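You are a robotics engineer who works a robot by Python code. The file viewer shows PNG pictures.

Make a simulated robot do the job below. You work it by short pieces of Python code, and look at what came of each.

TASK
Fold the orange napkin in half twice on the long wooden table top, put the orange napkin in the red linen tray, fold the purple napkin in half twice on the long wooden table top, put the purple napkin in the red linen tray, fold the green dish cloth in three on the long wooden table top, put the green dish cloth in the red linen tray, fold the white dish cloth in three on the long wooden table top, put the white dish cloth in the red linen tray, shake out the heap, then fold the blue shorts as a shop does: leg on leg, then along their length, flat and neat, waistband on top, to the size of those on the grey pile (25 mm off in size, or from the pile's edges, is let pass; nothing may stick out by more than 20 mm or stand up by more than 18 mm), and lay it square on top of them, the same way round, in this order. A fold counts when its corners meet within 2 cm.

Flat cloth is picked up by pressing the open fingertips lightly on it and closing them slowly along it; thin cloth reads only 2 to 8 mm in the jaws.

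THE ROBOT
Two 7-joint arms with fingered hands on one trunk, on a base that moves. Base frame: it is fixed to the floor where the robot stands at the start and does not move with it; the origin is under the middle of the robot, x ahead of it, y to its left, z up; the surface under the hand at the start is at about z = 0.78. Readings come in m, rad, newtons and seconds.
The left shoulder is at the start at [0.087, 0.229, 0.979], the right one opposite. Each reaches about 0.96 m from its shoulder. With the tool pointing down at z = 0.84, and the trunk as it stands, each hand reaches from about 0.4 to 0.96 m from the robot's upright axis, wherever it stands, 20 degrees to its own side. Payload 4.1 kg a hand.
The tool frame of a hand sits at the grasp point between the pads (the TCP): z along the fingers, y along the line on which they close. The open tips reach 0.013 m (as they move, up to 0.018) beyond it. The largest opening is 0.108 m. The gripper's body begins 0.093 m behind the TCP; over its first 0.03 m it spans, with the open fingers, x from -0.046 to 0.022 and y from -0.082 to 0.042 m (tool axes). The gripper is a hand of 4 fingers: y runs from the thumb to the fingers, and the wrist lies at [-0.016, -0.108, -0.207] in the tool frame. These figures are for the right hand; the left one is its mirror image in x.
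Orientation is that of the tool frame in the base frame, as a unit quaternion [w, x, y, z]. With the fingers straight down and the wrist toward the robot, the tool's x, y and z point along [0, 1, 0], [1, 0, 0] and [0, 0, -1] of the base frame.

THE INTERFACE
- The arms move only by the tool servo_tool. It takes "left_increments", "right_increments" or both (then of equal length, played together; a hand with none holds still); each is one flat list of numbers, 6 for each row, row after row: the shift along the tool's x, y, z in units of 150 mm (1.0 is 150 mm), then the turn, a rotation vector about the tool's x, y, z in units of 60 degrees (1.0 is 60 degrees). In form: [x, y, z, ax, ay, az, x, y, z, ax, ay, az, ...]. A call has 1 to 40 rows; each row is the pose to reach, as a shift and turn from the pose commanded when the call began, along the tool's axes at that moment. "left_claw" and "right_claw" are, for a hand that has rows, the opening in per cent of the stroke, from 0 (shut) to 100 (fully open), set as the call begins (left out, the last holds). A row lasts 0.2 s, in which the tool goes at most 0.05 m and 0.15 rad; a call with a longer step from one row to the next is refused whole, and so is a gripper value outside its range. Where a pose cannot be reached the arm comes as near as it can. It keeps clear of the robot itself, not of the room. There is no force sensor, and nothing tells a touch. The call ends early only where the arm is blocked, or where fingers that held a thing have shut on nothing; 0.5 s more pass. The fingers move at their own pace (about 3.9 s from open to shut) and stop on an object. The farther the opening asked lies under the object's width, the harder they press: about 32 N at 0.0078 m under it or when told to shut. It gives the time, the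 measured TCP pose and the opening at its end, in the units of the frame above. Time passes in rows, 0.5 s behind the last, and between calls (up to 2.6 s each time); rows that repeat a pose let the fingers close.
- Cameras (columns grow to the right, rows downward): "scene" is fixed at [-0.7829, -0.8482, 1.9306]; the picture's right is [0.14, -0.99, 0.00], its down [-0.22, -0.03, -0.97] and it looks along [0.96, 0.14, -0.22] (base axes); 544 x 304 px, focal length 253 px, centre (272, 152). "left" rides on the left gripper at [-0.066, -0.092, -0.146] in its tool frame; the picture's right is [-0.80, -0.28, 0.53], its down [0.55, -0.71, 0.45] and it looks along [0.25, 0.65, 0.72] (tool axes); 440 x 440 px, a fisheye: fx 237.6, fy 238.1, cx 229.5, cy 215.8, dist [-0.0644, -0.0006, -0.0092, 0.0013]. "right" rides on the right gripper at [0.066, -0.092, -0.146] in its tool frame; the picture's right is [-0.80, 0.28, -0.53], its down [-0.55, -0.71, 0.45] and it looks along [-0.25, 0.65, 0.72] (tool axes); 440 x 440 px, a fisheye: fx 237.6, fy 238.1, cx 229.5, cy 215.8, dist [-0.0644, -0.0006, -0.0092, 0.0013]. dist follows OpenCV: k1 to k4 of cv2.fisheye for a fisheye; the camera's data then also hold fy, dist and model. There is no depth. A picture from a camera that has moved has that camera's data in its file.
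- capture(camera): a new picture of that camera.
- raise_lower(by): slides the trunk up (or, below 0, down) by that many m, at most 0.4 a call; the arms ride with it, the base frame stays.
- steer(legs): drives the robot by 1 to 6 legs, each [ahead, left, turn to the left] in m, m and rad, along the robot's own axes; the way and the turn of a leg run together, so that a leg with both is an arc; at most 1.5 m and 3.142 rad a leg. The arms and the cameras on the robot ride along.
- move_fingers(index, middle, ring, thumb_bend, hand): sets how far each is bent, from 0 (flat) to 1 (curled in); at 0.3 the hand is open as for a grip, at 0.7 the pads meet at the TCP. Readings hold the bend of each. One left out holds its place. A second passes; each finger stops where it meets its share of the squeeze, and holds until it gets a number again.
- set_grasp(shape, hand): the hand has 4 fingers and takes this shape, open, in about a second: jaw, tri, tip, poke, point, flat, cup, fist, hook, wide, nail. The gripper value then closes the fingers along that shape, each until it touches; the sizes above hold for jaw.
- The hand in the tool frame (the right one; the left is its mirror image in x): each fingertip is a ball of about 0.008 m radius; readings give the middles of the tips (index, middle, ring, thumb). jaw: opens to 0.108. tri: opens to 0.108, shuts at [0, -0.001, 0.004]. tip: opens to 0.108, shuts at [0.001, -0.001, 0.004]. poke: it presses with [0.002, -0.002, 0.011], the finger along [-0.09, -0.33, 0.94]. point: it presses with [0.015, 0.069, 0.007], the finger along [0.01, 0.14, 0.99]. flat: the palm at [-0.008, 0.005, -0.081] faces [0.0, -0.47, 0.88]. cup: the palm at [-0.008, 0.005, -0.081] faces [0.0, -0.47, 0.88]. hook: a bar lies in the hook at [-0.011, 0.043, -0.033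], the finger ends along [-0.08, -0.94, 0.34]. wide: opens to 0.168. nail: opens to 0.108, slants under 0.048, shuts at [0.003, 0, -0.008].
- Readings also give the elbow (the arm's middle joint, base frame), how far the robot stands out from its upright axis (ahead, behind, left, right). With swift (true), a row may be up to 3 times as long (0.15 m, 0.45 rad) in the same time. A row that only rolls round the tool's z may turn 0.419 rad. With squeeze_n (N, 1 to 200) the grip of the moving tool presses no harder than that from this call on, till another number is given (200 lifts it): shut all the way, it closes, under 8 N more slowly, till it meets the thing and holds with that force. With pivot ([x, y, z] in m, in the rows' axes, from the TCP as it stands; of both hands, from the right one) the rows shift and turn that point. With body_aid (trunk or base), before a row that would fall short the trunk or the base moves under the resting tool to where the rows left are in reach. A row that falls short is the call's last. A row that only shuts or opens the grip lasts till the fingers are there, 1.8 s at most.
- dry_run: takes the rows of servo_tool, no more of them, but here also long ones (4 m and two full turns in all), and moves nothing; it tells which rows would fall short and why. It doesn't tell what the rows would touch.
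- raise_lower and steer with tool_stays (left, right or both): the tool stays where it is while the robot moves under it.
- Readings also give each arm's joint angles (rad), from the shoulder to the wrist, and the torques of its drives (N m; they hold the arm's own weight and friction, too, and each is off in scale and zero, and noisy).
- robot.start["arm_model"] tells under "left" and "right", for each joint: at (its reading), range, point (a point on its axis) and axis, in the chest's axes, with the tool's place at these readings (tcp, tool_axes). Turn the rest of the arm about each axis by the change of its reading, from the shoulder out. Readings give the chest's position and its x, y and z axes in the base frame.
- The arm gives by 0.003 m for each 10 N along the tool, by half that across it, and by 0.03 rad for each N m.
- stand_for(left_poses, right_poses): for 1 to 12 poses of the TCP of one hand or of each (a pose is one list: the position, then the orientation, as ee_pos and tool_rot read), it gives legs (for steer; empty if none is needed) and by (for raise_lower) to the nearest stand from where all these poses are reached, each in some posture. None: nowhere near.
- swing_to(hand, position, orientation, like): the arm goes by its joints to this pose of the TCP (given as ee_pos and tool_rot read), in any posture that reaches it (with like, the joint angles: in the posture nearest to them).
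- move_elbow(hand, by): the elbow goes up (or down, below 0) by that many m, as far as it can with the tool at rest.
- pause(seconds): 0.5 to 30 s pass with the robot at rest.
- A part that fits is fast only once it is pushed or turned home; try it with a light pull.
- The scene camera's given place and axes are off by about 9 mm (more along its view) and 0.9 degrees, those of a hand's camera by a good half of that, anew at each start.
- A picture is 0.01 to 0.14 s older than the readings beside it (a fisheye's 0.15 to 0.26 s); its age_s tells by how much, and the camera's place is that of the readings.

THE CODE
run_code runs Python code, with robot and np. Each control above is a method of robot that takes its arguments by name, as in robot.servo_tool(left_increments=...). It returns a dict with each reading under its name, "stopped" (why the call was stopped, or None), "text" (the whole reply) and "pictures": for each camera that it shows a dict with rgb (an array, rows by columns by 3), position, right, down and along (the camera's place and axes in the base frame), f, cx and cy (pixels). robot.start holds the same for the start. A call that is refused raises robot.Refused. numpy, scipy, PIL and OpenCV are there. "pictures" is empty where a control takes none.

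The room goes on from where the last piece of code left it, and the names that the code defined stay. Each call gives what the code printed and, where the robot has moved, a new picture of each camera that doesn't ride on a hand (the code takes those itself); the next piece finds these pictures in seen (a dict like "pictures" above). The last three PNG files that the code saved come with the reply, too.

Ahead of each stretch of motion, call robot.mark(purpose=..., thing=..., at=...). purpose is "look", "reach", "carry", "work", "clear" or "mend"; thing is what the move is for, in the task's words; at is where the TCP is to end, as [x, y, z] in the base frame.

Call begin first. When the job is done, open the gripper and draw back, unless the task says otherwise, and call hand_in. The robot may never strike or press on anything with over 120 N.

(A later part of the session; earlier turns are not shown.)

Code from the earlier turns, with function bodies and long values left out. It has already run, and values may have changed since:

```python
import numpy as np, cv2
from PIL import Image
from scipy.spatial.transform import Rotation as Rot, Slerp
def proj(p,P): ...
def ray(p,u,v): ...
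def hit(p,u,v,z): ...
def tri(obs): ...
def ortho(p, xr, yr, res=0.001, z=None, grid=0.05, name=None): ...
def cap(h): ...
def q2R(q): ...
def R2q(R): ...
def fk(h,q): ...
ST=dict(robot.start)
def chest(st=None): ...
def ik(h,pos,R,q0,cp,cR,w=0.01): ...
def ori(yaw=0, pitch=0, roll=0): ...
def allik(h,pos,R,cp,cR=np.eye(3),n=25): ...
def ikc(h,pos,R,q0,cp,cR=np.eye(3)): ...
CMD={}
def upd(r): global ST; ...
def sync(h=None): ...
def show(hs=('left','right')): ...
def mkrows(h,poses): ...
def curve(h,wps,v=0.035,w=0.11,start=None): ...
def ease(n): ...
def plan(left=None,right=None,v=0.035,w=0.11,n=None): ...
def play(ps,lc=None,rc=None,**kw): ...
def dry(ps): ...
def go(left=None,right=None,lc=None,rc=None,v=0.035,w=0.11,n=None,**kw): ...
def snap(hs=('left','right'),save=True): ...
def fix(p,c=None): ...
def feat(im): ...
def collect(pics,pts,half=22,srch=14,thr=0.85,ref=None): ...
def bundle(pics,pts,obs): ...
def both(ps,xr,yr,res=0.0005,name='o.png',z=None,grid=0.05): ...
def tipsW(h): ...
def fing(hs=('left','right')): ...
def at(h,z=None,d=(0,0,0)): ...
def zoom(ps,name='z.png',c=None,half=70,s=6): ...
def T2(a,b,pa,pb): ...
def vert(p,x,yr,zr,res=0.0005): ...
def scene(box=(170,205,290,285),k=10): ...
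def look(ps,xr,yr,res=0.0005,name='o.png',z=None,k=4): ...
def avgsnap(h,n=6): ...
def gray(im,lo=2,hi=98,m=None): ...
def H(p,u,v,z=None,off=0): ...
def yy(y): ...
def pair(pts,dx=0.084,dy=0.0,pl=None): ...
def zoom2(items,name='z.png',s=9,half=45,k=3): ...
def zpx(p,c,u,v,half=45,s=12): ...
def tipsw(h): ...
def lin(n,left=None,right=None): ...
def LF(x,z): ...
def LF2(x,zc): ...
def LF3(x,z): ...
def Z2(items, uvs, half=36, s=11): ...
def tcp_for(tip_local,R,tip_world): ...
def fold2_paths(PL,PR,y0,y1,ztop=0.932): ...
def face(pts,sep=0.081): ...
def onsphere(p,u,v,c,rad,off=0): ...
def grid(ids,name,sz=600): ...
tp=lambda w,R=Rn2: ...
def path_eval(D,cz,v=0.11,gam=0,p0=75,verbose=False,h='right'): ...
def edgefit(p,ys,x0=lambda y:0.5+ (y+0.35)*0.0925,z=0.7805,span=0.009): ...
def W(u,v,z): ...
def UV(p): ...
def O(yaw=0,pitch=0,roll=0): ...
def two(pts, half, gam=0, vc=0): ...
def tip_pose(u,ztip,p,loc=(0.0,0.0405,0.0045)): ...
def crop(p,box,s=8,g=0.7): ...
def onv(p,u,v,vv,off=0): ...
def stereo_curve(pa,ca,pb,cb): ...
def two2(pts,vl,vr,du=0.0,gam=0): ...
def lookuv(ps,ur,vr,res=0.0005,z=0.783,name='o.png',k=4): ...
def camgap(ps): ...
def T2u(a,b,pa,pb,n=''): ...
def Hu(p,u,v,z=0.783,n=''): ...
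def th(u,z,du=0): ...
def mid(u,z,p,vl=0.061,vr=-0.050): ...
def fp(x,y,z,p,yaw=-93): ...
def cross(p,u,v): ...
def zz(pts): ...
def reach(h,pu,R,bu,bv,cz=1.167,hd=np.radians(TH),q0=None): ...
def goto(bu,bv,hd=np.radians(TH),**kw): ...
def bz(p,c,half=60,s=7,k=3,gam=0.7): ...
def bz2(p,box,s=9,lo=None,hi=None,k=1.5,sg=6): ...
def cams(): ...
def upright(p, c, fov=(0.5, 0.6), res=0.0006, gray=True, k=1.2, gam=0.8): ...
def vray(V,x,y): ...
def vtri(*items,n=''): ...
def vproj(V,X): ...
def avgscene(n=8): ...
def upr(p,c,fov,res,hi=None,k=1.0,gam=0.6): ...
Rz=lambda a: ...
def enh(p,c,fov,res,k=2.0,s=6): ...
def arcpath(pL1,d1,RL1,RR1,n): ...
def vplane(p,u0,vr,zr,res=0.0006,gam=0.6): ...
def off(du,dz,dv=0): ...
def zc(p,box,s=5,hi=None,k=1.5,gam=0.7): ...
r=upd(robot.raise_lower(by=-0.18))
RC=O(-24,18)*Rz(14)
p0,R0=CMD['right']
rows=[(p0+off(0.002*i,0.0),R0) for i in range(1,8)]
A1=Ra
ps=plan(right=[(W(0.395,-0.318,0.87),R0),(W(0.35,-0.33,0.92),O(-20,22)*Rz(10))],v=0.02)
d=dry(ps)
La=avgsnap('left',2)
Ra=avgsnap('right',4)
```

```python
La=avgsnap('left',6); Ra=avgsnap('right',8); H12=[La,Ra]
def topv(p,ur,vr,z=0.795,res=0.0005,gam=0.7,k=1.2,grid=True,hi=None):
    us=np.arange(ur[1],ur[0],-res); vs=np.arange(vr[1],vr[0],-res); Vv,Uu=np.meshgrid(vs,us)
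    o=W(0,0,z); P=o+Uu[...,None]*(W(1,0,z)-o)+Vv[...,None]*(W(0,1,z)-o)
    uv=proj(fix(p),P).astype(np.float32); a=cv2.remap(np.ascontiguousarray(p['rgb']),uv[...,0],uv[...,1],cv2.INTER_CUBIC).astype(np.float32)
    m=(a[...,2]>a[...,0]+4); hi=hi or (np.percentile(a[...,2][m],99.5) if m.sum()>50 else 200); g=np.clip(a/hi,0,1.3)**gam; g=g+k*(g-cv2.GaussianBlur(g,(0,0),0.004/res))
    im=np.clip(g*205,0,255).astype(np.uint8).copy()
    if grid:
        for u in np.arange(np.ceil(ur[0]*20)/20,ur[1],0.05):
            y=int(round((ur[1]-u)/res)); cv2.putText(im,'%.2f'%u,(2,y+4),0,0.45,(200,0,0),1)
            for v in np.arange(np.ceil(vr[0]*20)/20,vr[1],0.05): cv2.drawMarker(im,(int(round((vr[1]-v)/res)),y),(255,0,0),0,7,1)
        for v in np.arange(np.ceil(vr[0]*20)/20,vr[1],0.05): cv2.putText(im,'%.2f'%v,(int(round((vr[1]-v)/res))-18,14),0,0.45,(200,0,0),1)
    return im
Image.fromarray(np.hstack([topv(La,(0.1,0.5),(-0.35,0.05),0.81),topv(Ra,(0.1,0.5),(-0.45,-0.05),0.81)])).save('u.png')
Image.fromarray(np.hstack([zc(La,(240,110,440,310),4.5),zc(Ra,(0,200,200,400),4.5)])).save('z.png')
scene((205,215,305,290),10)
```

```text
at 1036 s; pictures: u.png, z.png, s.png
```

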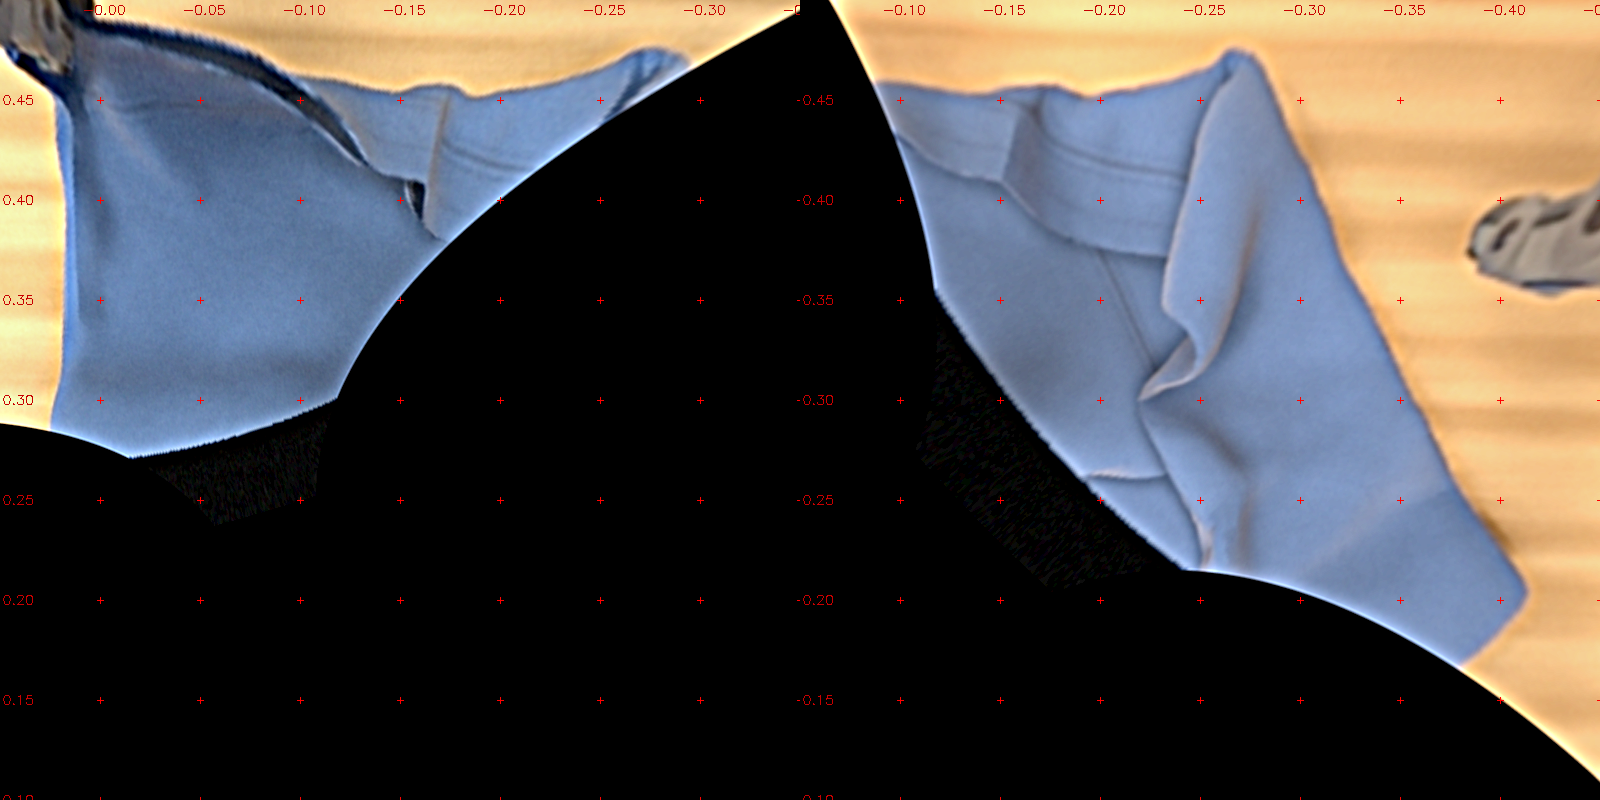

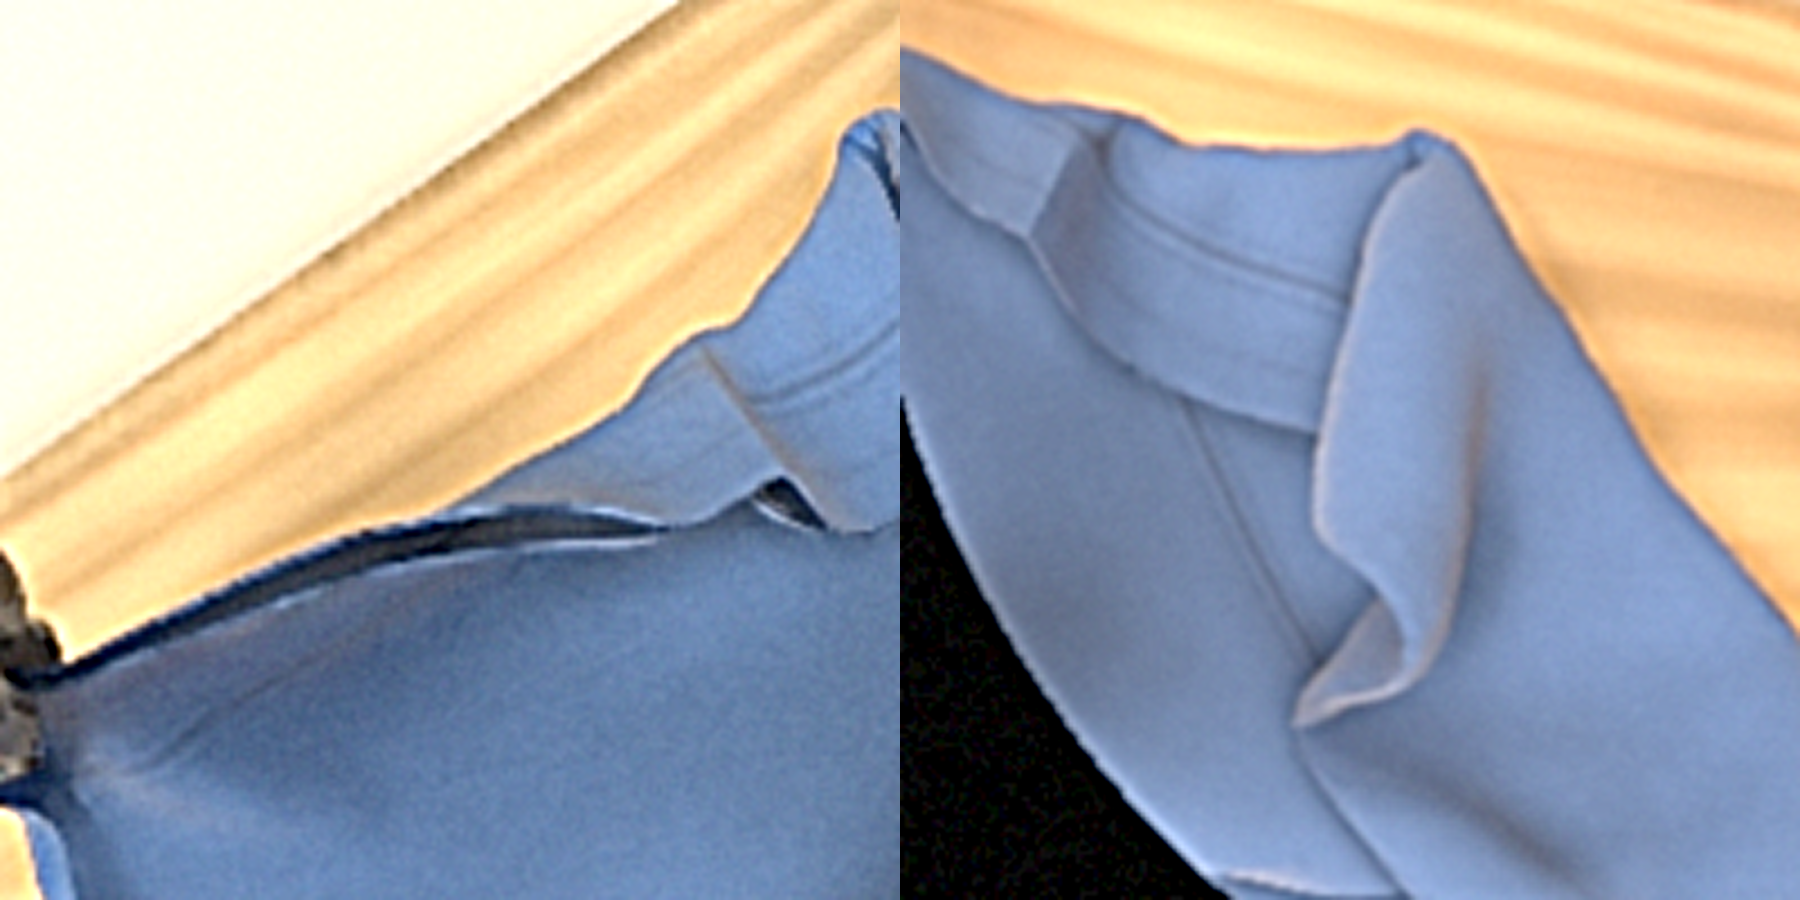

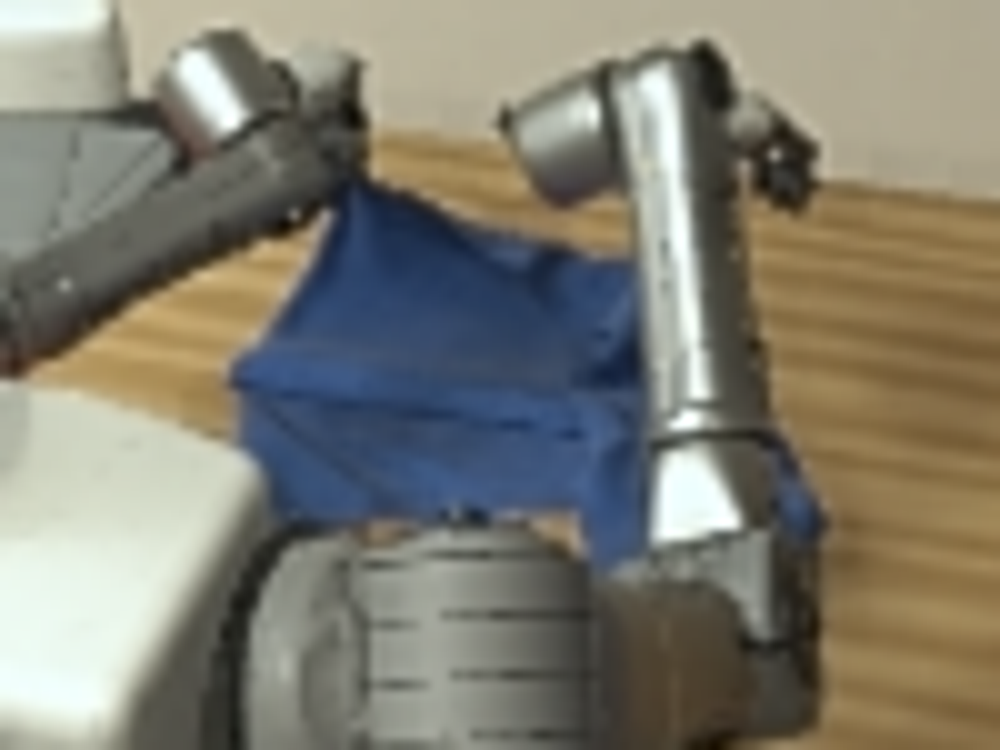

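```python
def tz(a,pa,boxa,sa,b,pb,boxb,sb,n=''):
    X,e=tri([(fix(a),boxa[0]+(pa[0]+.5)/sa-.5,boxa[1]+(pa[1]+.5)/sa-.5),(fix(b),boxb[0]+(pb[0]+.5)/sb-.5,boxb[1]+(pb[1]+.5)/sb-.5)]); X=UV(X); print(n,np.round(X,4),round(e[0],4)); return X
bl=(240,110); br=(0,200)
tz(La,(780,478),bl,4.5,Ra,(130,237),br,4.5,'tent top')
tz(La,(700,345),bl,4.5,Ra,(195,130),br,4.5,'tent far')
tz(La,(865,118),bl,4.5,Ra,(520,135),br,4.5,'far corner')
tz(La,(828,528),bl,4.5,Ra,(180,310),br,4.5,'tent foot')
tz(La,(690,525),bl,4.5,Ra,(85,215),br,4.5,'left foot')
qn=np.array(ST['right_joint angles'])
for yaw,pit in [(0,5),(0,20),(20,5),(70,5)]:
    q,e,m=reach('right',(0.35,-0.27,0.93),O(yaw,pit),-0.498,-0.15,1.167,q0=np.array([0.9,0.4,-0.7,1.3,0.4,-1.2,0.8])); print(yaw,pit,round(e,3),round(m,2),np.round(q,2))
q,e,m=reach('right',(0.35,-0.27,0.93),O(0,15),-0.498,-0.15,1.167,q0=np.array([0.9,0.4,-0.7,1.3,0.4,-1.2,0.8])); qs=q
cp=np.array(ST['chest position']); cR=Rot.from_euler('z',ST['robot x, y, heading'][2]).as_matrix()
for s in np.linspace(0,1,7):
    p,Rm,pts=fk('right',qn+(q-qn)*s); print(round(s,2),np.round(UV(cp+cR@p),3),np.round(UV(cp+cR@(p+Rm@[0.066,-0.092,-0.146])),3))
```

```text
tent top [ 0.4    -0.1546  0.8226] 0.0007
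tent far [ 0.4399 -0.1665  0.8221] 0.0013
far corner [ 0.4541 -0.2605  0.8286] 0.0002
tent foot [ 0.3989 -0.1676  0.7979] 0.0015
left foot [ 0.4114 -0.1365  0.8131] 0.0008
0 5 0.0 0.76 [ 1.12  0.47 -0.85  1.25  0.56 -1.25  0.88]
0 20 0.0 0.9 [ 1.    0.52 -0.9   1.41  0.25 -1.1   1.07]
20 5 0.0 0.94 [ 1.13  0.54 -0.85  1.25  0.83 -1.07  0.49]
70 5 0.01 0.37 [ 1.4   0.35 -0.62  0.4   1.55 -1.28 -1.06]
0.0 [ 0.352 -0.325  0.928] [ 0.258 -0.206  1.033]
0.17 [ 0.422 -0.323  1.057] [ 0.282 -0.204  1.077]
0.33 [ 0.419 -0.237  1.155] [ 0.252 -0.183  1.097]
0.5 [ 0.378 -0.132  1.145] [ 0.21  -0.177  1.082]
0.67 [ 0.346 -0.093  1.052] [ 0.188 -0.187  1.067]
0.83 [ 0.342 -0.148  0.958] [ 0.192 -0.189  1.058]
1.0 [ 0.352 -0.259  0.929] [ 0.225 -0.195  1.047]
at 1036 s; pictures: none, as the robot has not moved
```

```python
S0=O(-30,10); S1=O(-42,10)
psA=plan(right=[(W(0.385,-0.225,0.875),O(-30,13)),(W(0.39,-0.205,0.835),S0),(W(0.39,-0.207,0.813),S0)],v=0.02)
print(np.round(min(np.linalg.norm((a[0]+a[1].apply([0.066,-0.092,-0.146]))-(CMD['left'][0]+CMD['left'][1].apply([-0.066,-0.092,-0.146]))) for a in psA['right']),3))
print('cams',np.round(UV(CMD['left'][0]+CMD['left'][1].apply([-0.066,-0.092,-0.146])),3),np.round(UV(psA['right'][-1][0]+S0.apply([0.066,-0.092,-0.146])),3),'wrist',np.round(UV(psA['right'][-1][0]+S0.apply([-0.016,-0.108,-0.207])),3))
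c=curve('right',[(W(0.39,-0.30,0.812),O(-36,10)),(W(0.385,-0.41,0.813),S1),(W(0.36,-0.46,0.87),O(-40,14))],0.014,0.11,start=psA['right'][-1])
n=int(c[0])+2; sweep=[c[1](u) for u in ease(n)]
print(len(psA['right']),n)
d=dry({'right':psA['right']+sweep})
```

```text
0.043
cams [ 0.284 -0.069  0.981] [ 0.323 -0.092  0.941] wrist [ 0.259 -0.15   0.998]
11 22
every row is in reach
right fingertips at the last pose, as now bent (base frame): [[0.848, -0.788, 0.872], [0.835, -0.8, 0.872], [0.822, -0.813, 0.875], [0.798, -0.753, 0.858]]
at 1036 s; pictures: scene
```

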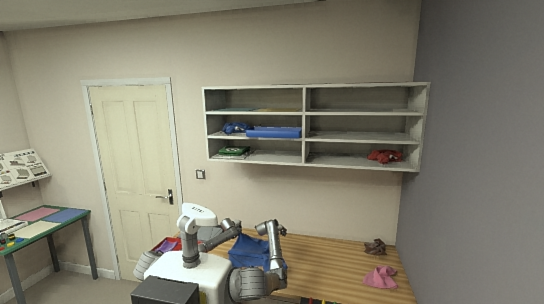

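```python
S0=O(-26,10)
psA=plan(left=[(W(0.41,0.0,0.87),O(-32,20))],right=[(W(0.37,-0.29,0.905),O(-24,17)*Rz(6)),(W(0.385,-0.222,0.868),O(-26,12)),(W(0.39,-0.207,0.835),S0),(W(0.39,-0.207,0.815),S0)],v=0.018)
psA['left']=plan(left=[(W(0.41,0.0,0.87),O(-32,20))],n=7)['left']; psA['left']+= [psA['left'][-1]]*(len(psA['right'])-len(psA['left']))
print(camgap(psA),len(psA['right']))
d=dry(psA)
if 'every row is in reach' in d['text'] and camgap(psA)>0.08:
    robot.mark(purpose='mend',thing='blue shorts',at=[float(x) for x in W(0.39,-0.207,0.815)])
    play(psA,rc=8)
    La=avgsnap('left',2); Ra=avgsnap('right',3); cams(); show(); print(np.round([UV(t) for t in tipsw('right')],3))
```

```text
0.1264486603637653 12
every row is in reach
left fingertips at the last pose, as now bent (base frame): [[0.912, -0.332, 0.865], [0.921, -0.316, 0.866], [0.93, -0.298, 0.868], [0.909, -0.32, 0.863]]
right fingertips at the last pose, as now bent (base frame): [[0.905, -0.532, 0.816], [0.895, -0.547, 0.816], [0.886, -0.562, 0.819], [0.847, -0.509, 0.807]]
left pos [0.9133, -0.3199, 0.8688] err [ 0.0004 -0.0017 -0.0012] [ 0.003  0.006 -0.002] w 0.0 q [ 1.08  0.48 -0.77  0.94  1.1  -0.63 -0.1 ] el [0.456, -0.094, 1.038]
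right pos [0.8777, -0.5206, 0.8144] err [ 0.004   0.0018 -0.0006] [ 0.003 -0.001  0.001] w 0.0082 q [ 1.21 -0.03  0.13  0.49  2.6   1.03 -2.27] el [0.422, -0.57, 1.051]
[[ 0.409 -0.202  0.812]
 [ 0.401 -0.219  0.812]
 [ 0.393 -0.235  0.816]
 [ 0.383 -0.2    0.808]]
at 1039 s; pictures: scene, cams.png
```

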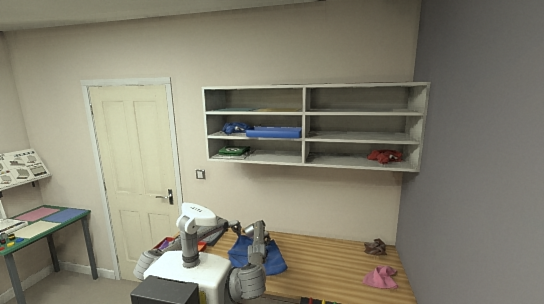

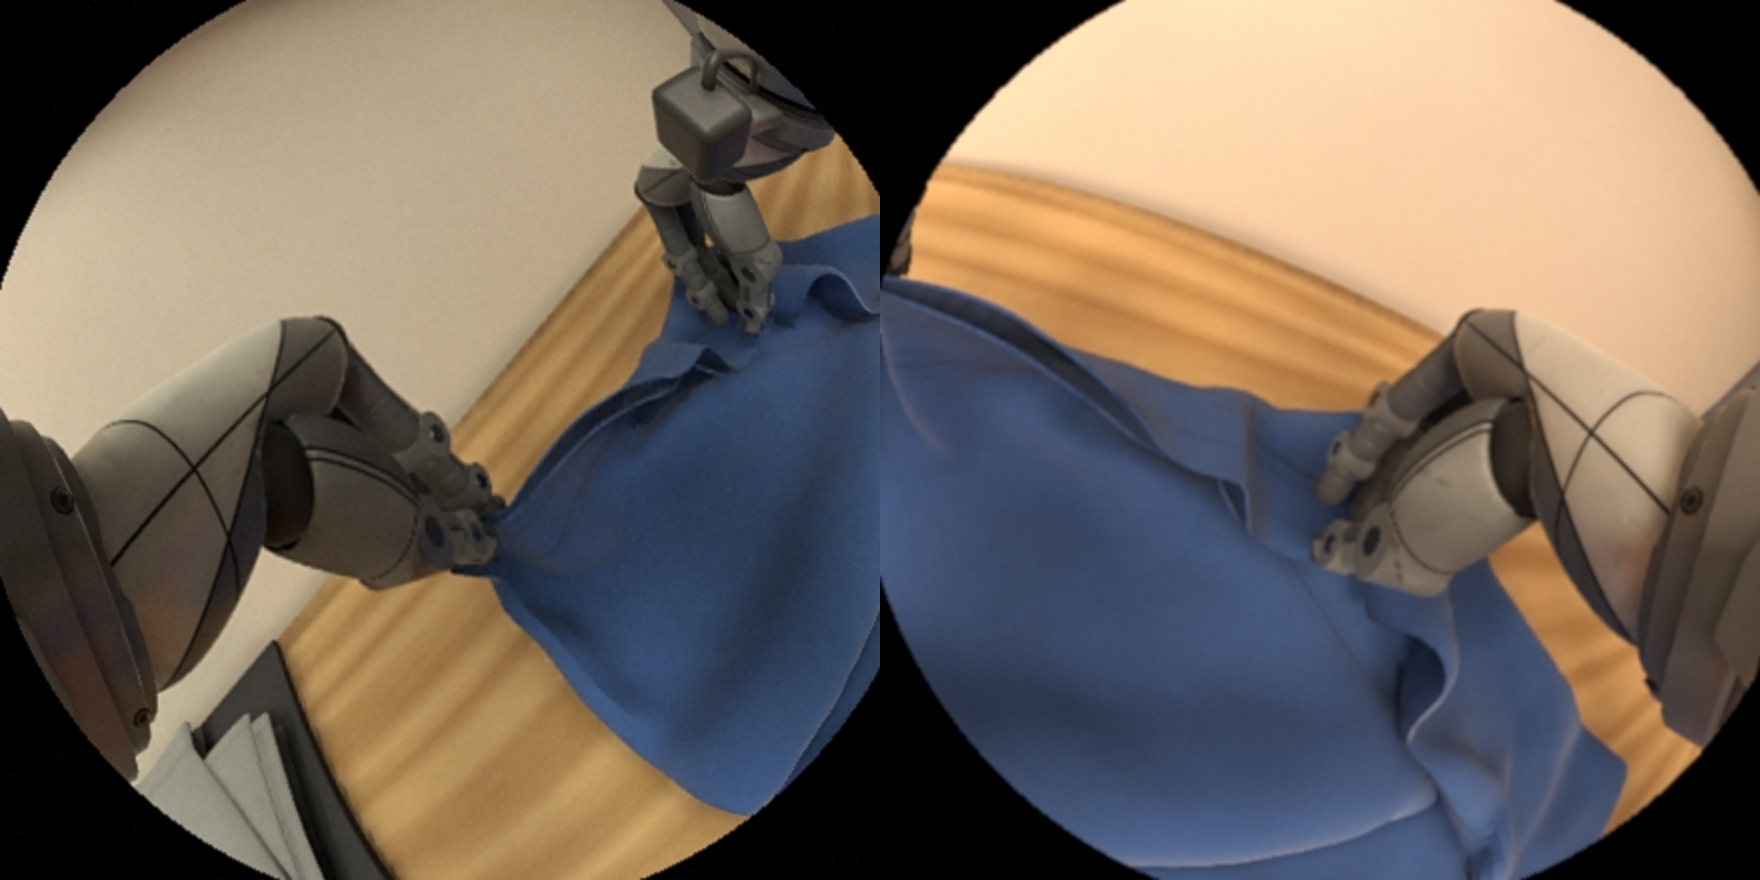

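```python
La=avgsnap('left',8); Ra=avgsnap('right',4); H13=[La,Ra]
Image.fromarray(zc(La,(300,80,440,220),9,hi=120)).save('z.png')
```

```text
at 1039 s; pictures: z.png
```

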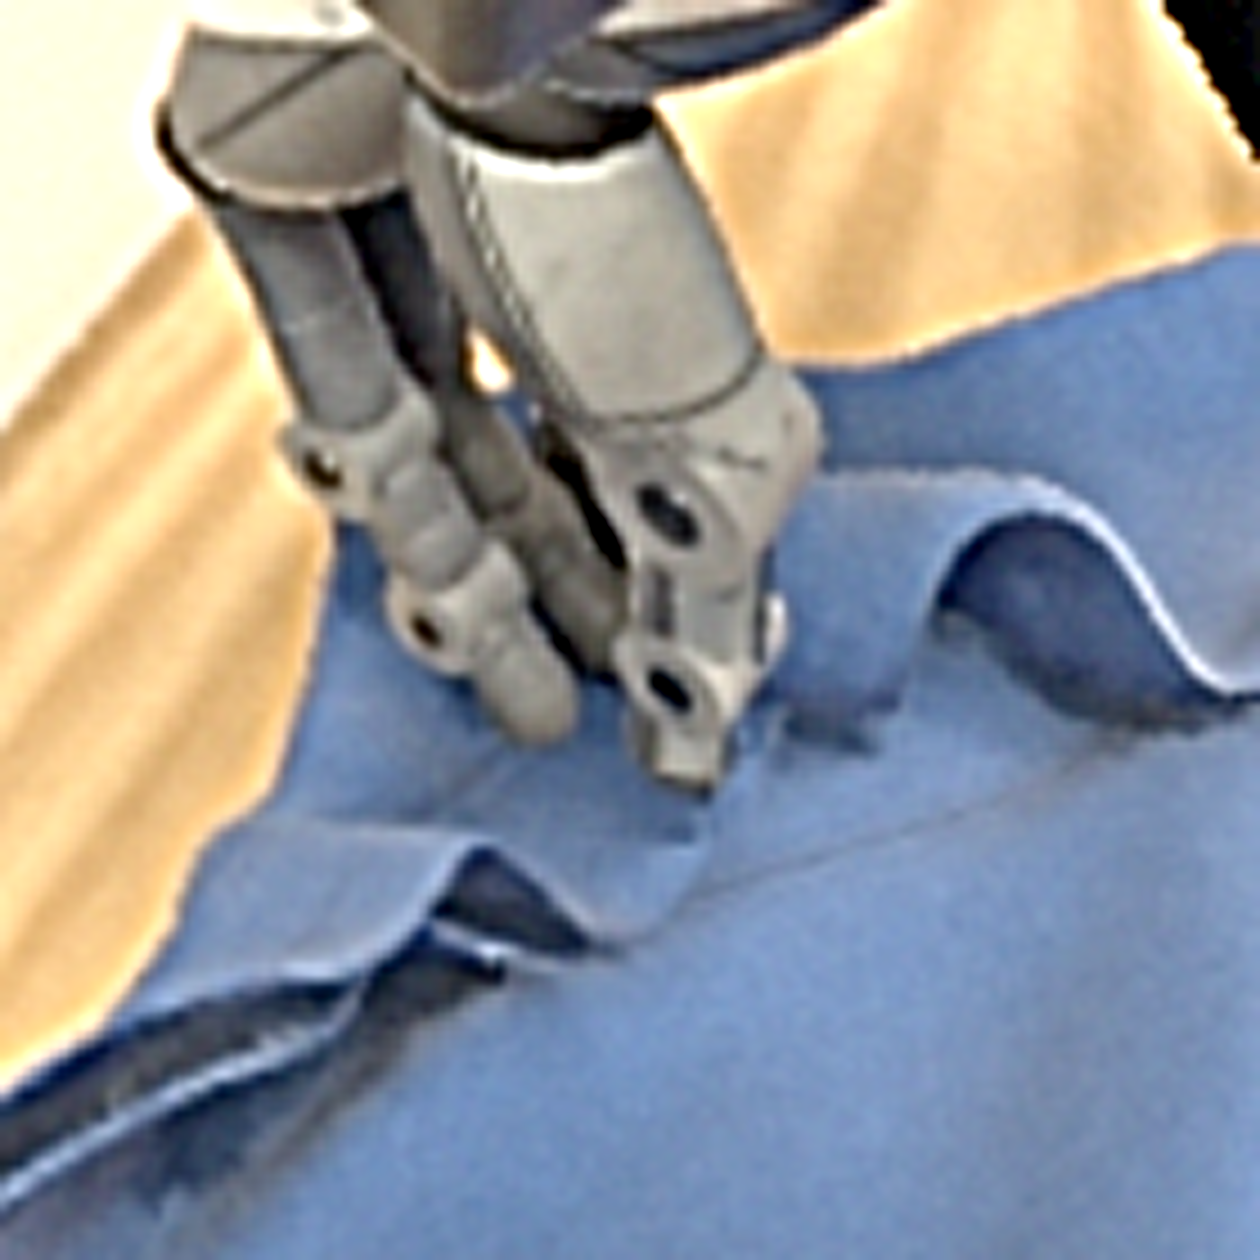

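```python
robot.mark(purpose='mend',thing='blue shorts',at=[float(x) for x in W(0.385,-0.41,0.812)])
ps=plan(right=[(W(0.388,-0.215,0.810),S0),(W(0.388,-0.26,0.810),O(-31,10)),(W(0.386,-0.325,0.811),O(-36,10))],v=0.012)
d=dry(ps)
if 'every row is in reach' in d['text']:
    play(ps)
    La=avgsnap('left',4); Ra=avgsnap('right',3); cams(); show(); print(np.round([UV(t) for t in tipsw('right')],3))
    Image.fromarray(zc(La,(300,60,440,200),8,hi=120)).save('z.png')
```

```text
every row is in reach
right fingertips at the last pose, as now bent (base frame): [[0.875, -0.641, 0.808], [0.862, -0.655, 0.808], [0.851, -0.669, 0.812], [0.85, -0.631, 0.805]]
left pos [0.9132, -0.3204, 0.8689] err [ 0.0003 -0.0022 -0.0011] [ 0.003  0.008 -0.003] w 0.0 q [ 1.08  0.48 -0.77  0.94  1.1  -0.63 -0.1 ] el [0.456, -0.094, 1.038]
right pos [0.8598, -0.6397, 0.8101] err [ 0.001  -0.0002 -0.0009] [-0.    -0.002  0.004] w 0.0088 q [ 1.04  0.08  0.14  0.78  2.63  1.18 -2.32] el [0.402, -0.626, 0.997]
[[ 0.402 -0.325  0.808]
 [ 0.392 -0.341  0.808]
 [ 0.382 -0.355  0.813]
 [ 0.377 -0.318  0.804]]
at 1043 s; pictures: scene, cams.png, z.png
```

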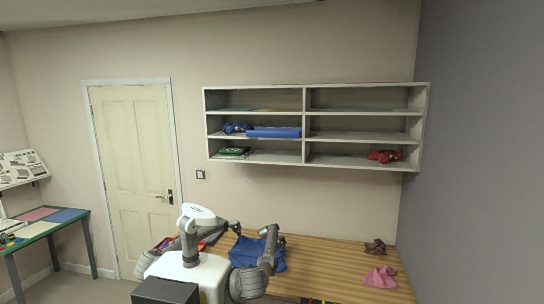

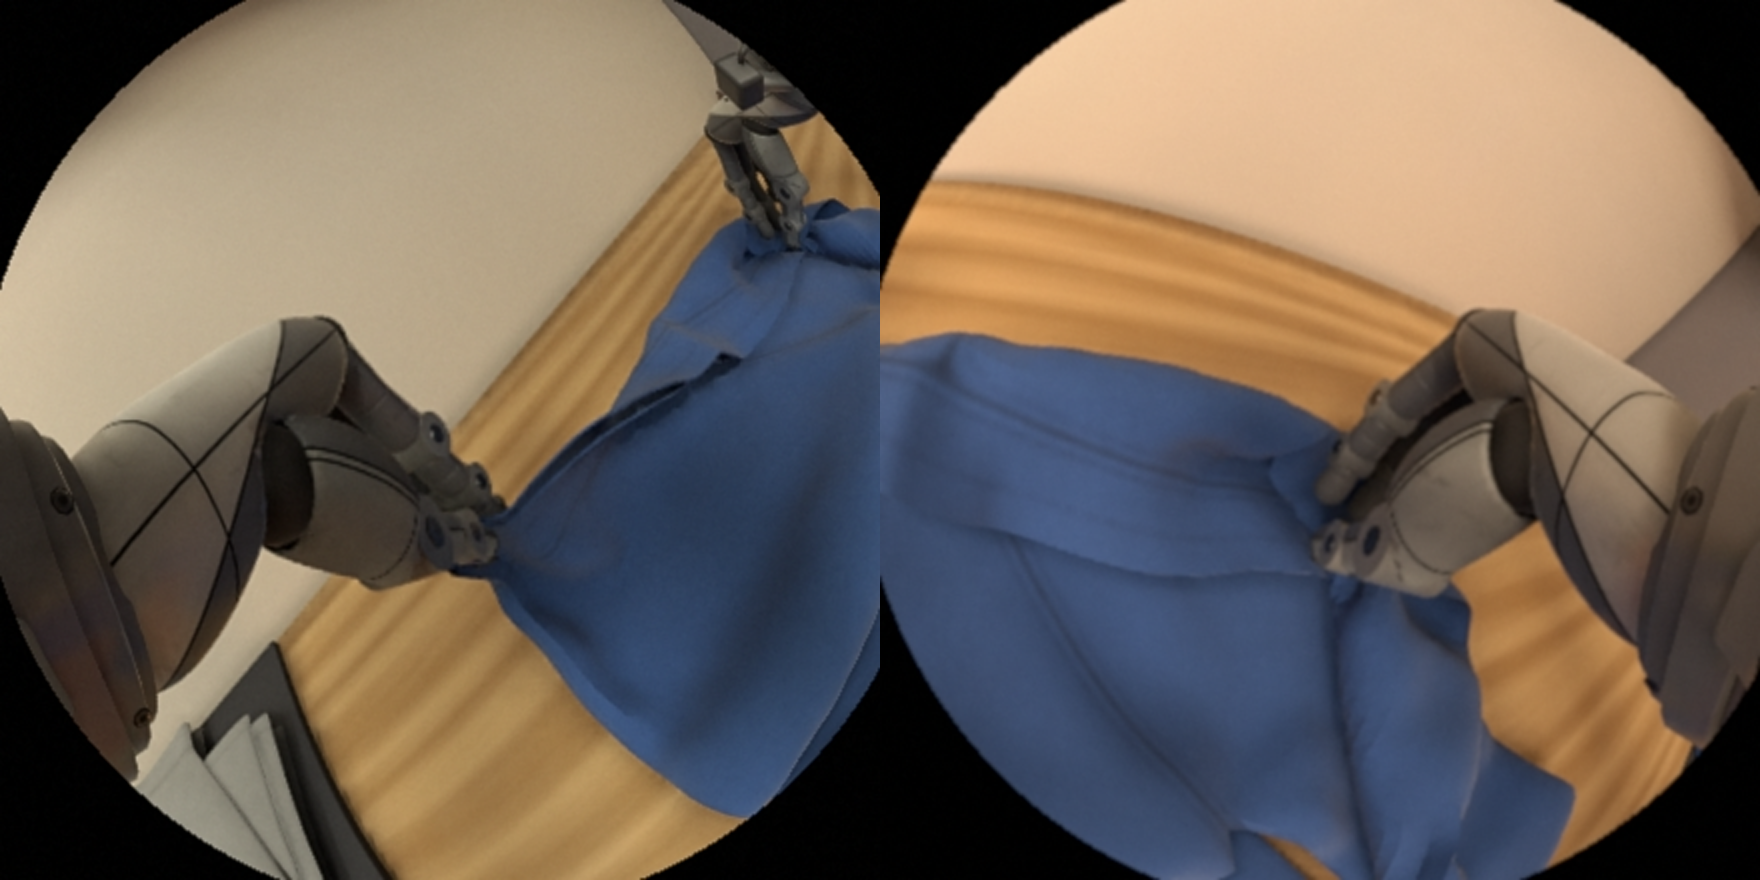

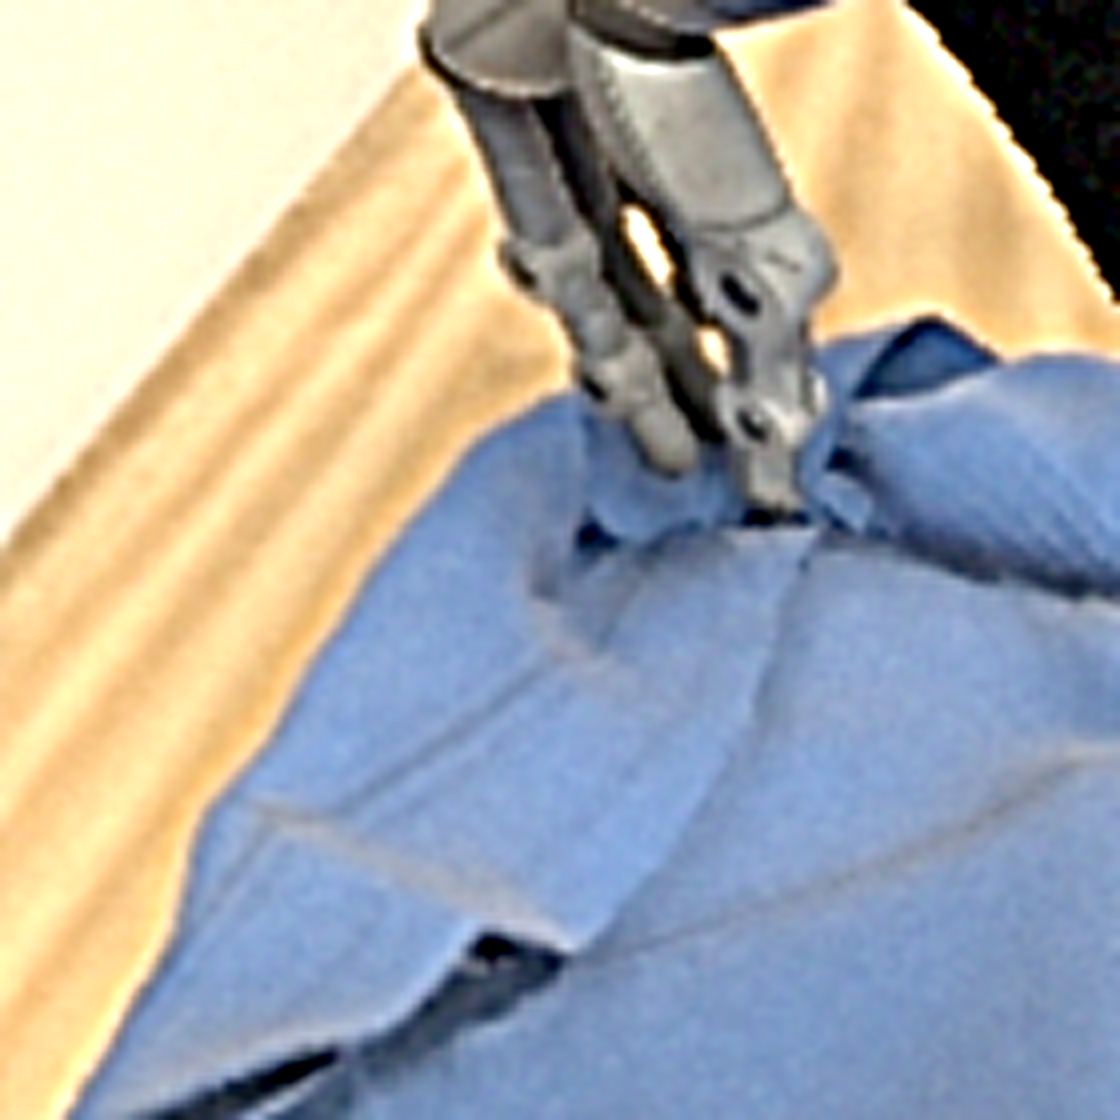

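```python
ps=plan(right=[(W(0.386,-0.375,0.811),O(-40,10)),(W(0.38,-0.425,0.814),O(-43,10)),(W(0.365,-0.455,0.85),O(-43,13)),(W(0.33,-0.45,0.93),O(-38,20))],v=0.016)
d=dry(ps)
if 'every row is in reach' in d['text']:
    play(ps)
    La=avgsnap('left',6); Ra=avgsnap('right',6); H14=[La,Ra]; cams(); show(); 
    Image.fromarray(np.hstack([topv(La,(0.15,0.55),(-0.5,-0.1),0.80),topv(Ra,(0.15,0.55),(-0.5,-0.1),0.80)])).save('u.png')
```

```text
every row is in reach
right fingertips at the last pose, as now bent (base frame): [[0.807, -0.762, 0.928], [0.794, -0.775, 0.929], [0.781, -0.788, 0.933], [0.784, -0.751, 0.921]]
left pos [0.9133, -0.3203, 0.8684] err [ 0.0004 -0.0021 -0.0016] [ 0.003  0.006 -0.002] w 0.0 q [ 1.08  0.48 -0.77  0.94  1.11 -0.63 -0.1 ] el [0.456, -0.094, 1.038]
right pos [0.7918, -0.7591, 0.9286] err [ 0.0004 -0.0003 -0.0014] [ 0.006 -0.     0.   ] w 0.0085 q [ 0.8   0.22  0.14  1.46  2.72  1.44 -2.58] el [0.351, -0.699, 0.934]
at 1048 s; pictures: scene, cams.png, u.png
```

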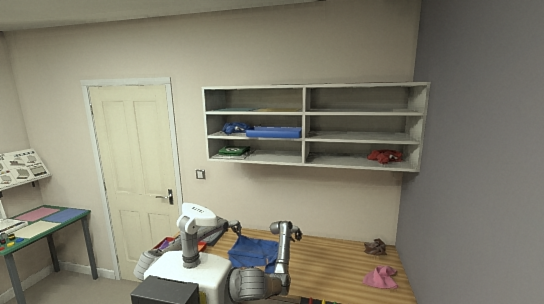

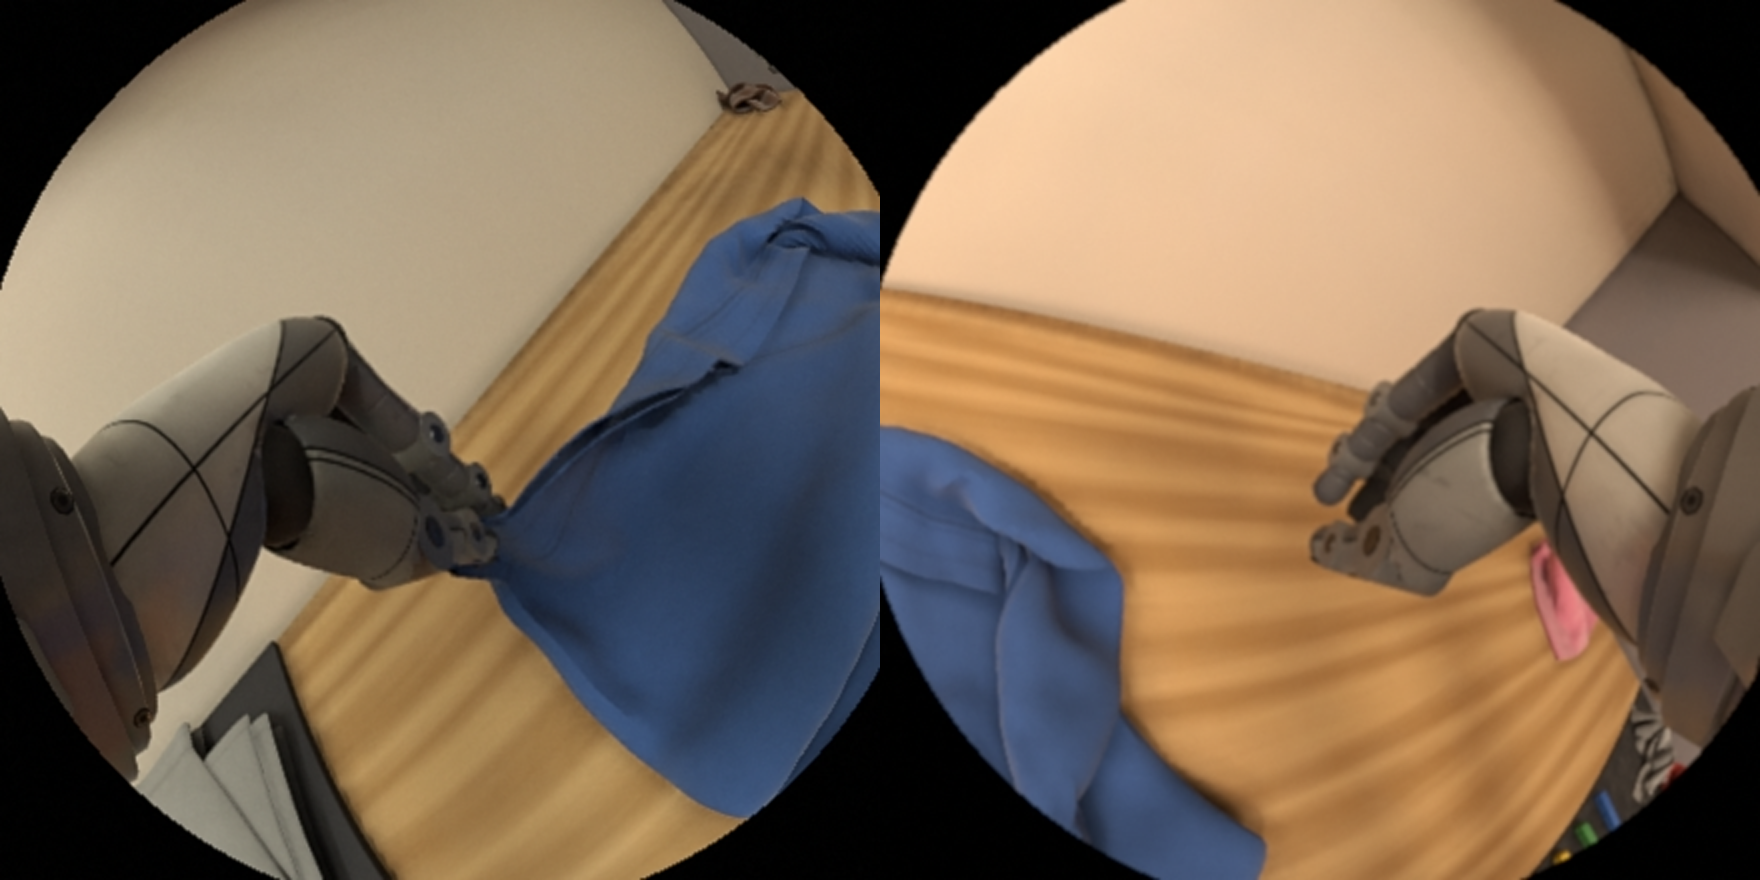

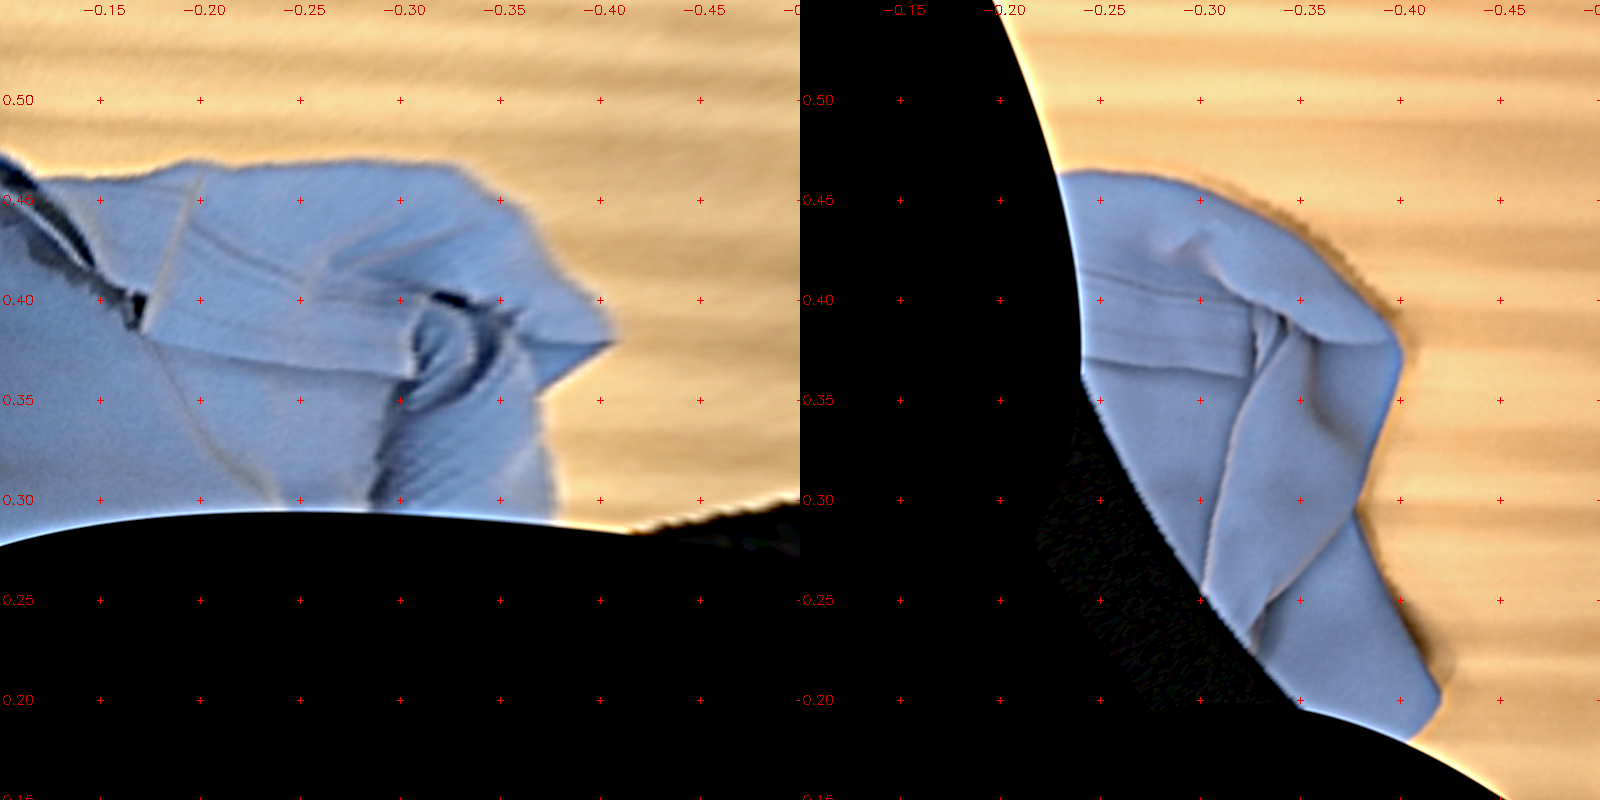

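```python
qn=np.array(ST['right_joint angles'])
Rt=O(0,12); pt=(0.375,-0.345,0.90)
q,e,m=reach('right',pt,Rt,-0.498,-0.15,1.167,q0=np.array([0.9,0.4,-0.7,1.3,0.4,-1.2,0.8])); print(np.round(q,2),e,m)
cp=np.array(ST['chest position'])
for s in np.linspace(0,1,9):
    p,Rm,pts=fk('right',qn+(q-qn)*s); print(round(s,2),np.round(UV(cp+cR@p),3),np.round(UV(cp+cR@(p+Rm@[0.066,-0.092,-0.146])),3))
def R2q(R):
    x=R.as_quat(); return [float(x[3]),float(x[0]),float(x[1]),float(x[2])]
robot.mark(purpose='reach',thing='blue shorts',at=[float(x) for x in W(0.38,-0.31,0.80)])
try:
    r=upd(robot.swing_to(hand='right',position=[float(x) for x in W(*pt)],orientation=R2q(Rt),like=[float(x) for x in q])); print(r['stopped']); sync('right')
    La=avgsnap('left',6); Ra=avgsnap('right',6); H15=[La,Ra]; cams(); show()
    Image.fromarray(np.hstack([topv(La,(0.25,0.5),(-0.45,-0.2),0.80,0.0003),topv(Ra,(0.25,0.5),(-0.45,-0.2),0.80,0.0003)])).save('u.png')
except robot.Refused as e: print('refused',e)
```

```text
[ 1.02  0.56 -0.83  1.22  0.48 -1.03  0.85] 0.00018178735584173389 0.9586522848395689
0.0 [ 0.331 -0.445  0.936] [ 0.263 -0.31   1.042]
0.12 [ 0.391 -0.461  1.025] [ 0.296 -0.309  1.072]
0.25 [ 0.423 -0.423  1.118] [ 0.297 -0.288  1.099]
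0.38 [ 0.428 -0.34   1.172] [ 0.277 -0.26   1.102]
0.5 [ 0.417 -0.248  1.163] [ 0.25  -0.244  1.085]
0.62 [ 0.402 -0.19   1.097] [ 0.228 -0.245  1.065]
0.75 [ 0.389 -0.188  1.008] [ 0.221 -0.251  1.051]
0.88 [ 0.382 -0.243  0.934] [ 0.231 -0.257  1.038]
1.0 [ 0.378 -0.334  0.899] [ 0.257 -0.269  1.023]
None
left pos [0.9134, -0.3203, 0.8681] err [ 0.0005 -0.0021 -0.0019] [ 0.003  0.006 -0.002] w 0.0 q [ 1.08  0.48 -0.77  0.94  1.1  -0.63 -0.1 ] el [0.456, -0.094, 1.037]
right pos [0.8465, -0.6588, 0.9003] err [0. 0. 0.] [0. 0. 0.] w 0.0085 q [ 1.    0.56 -0.79  1.25  0.46 -1.06  0.83] el [0.379, -0.78, 1.023]
at 1052 s; pictures: scene, cams.png, u.png
```

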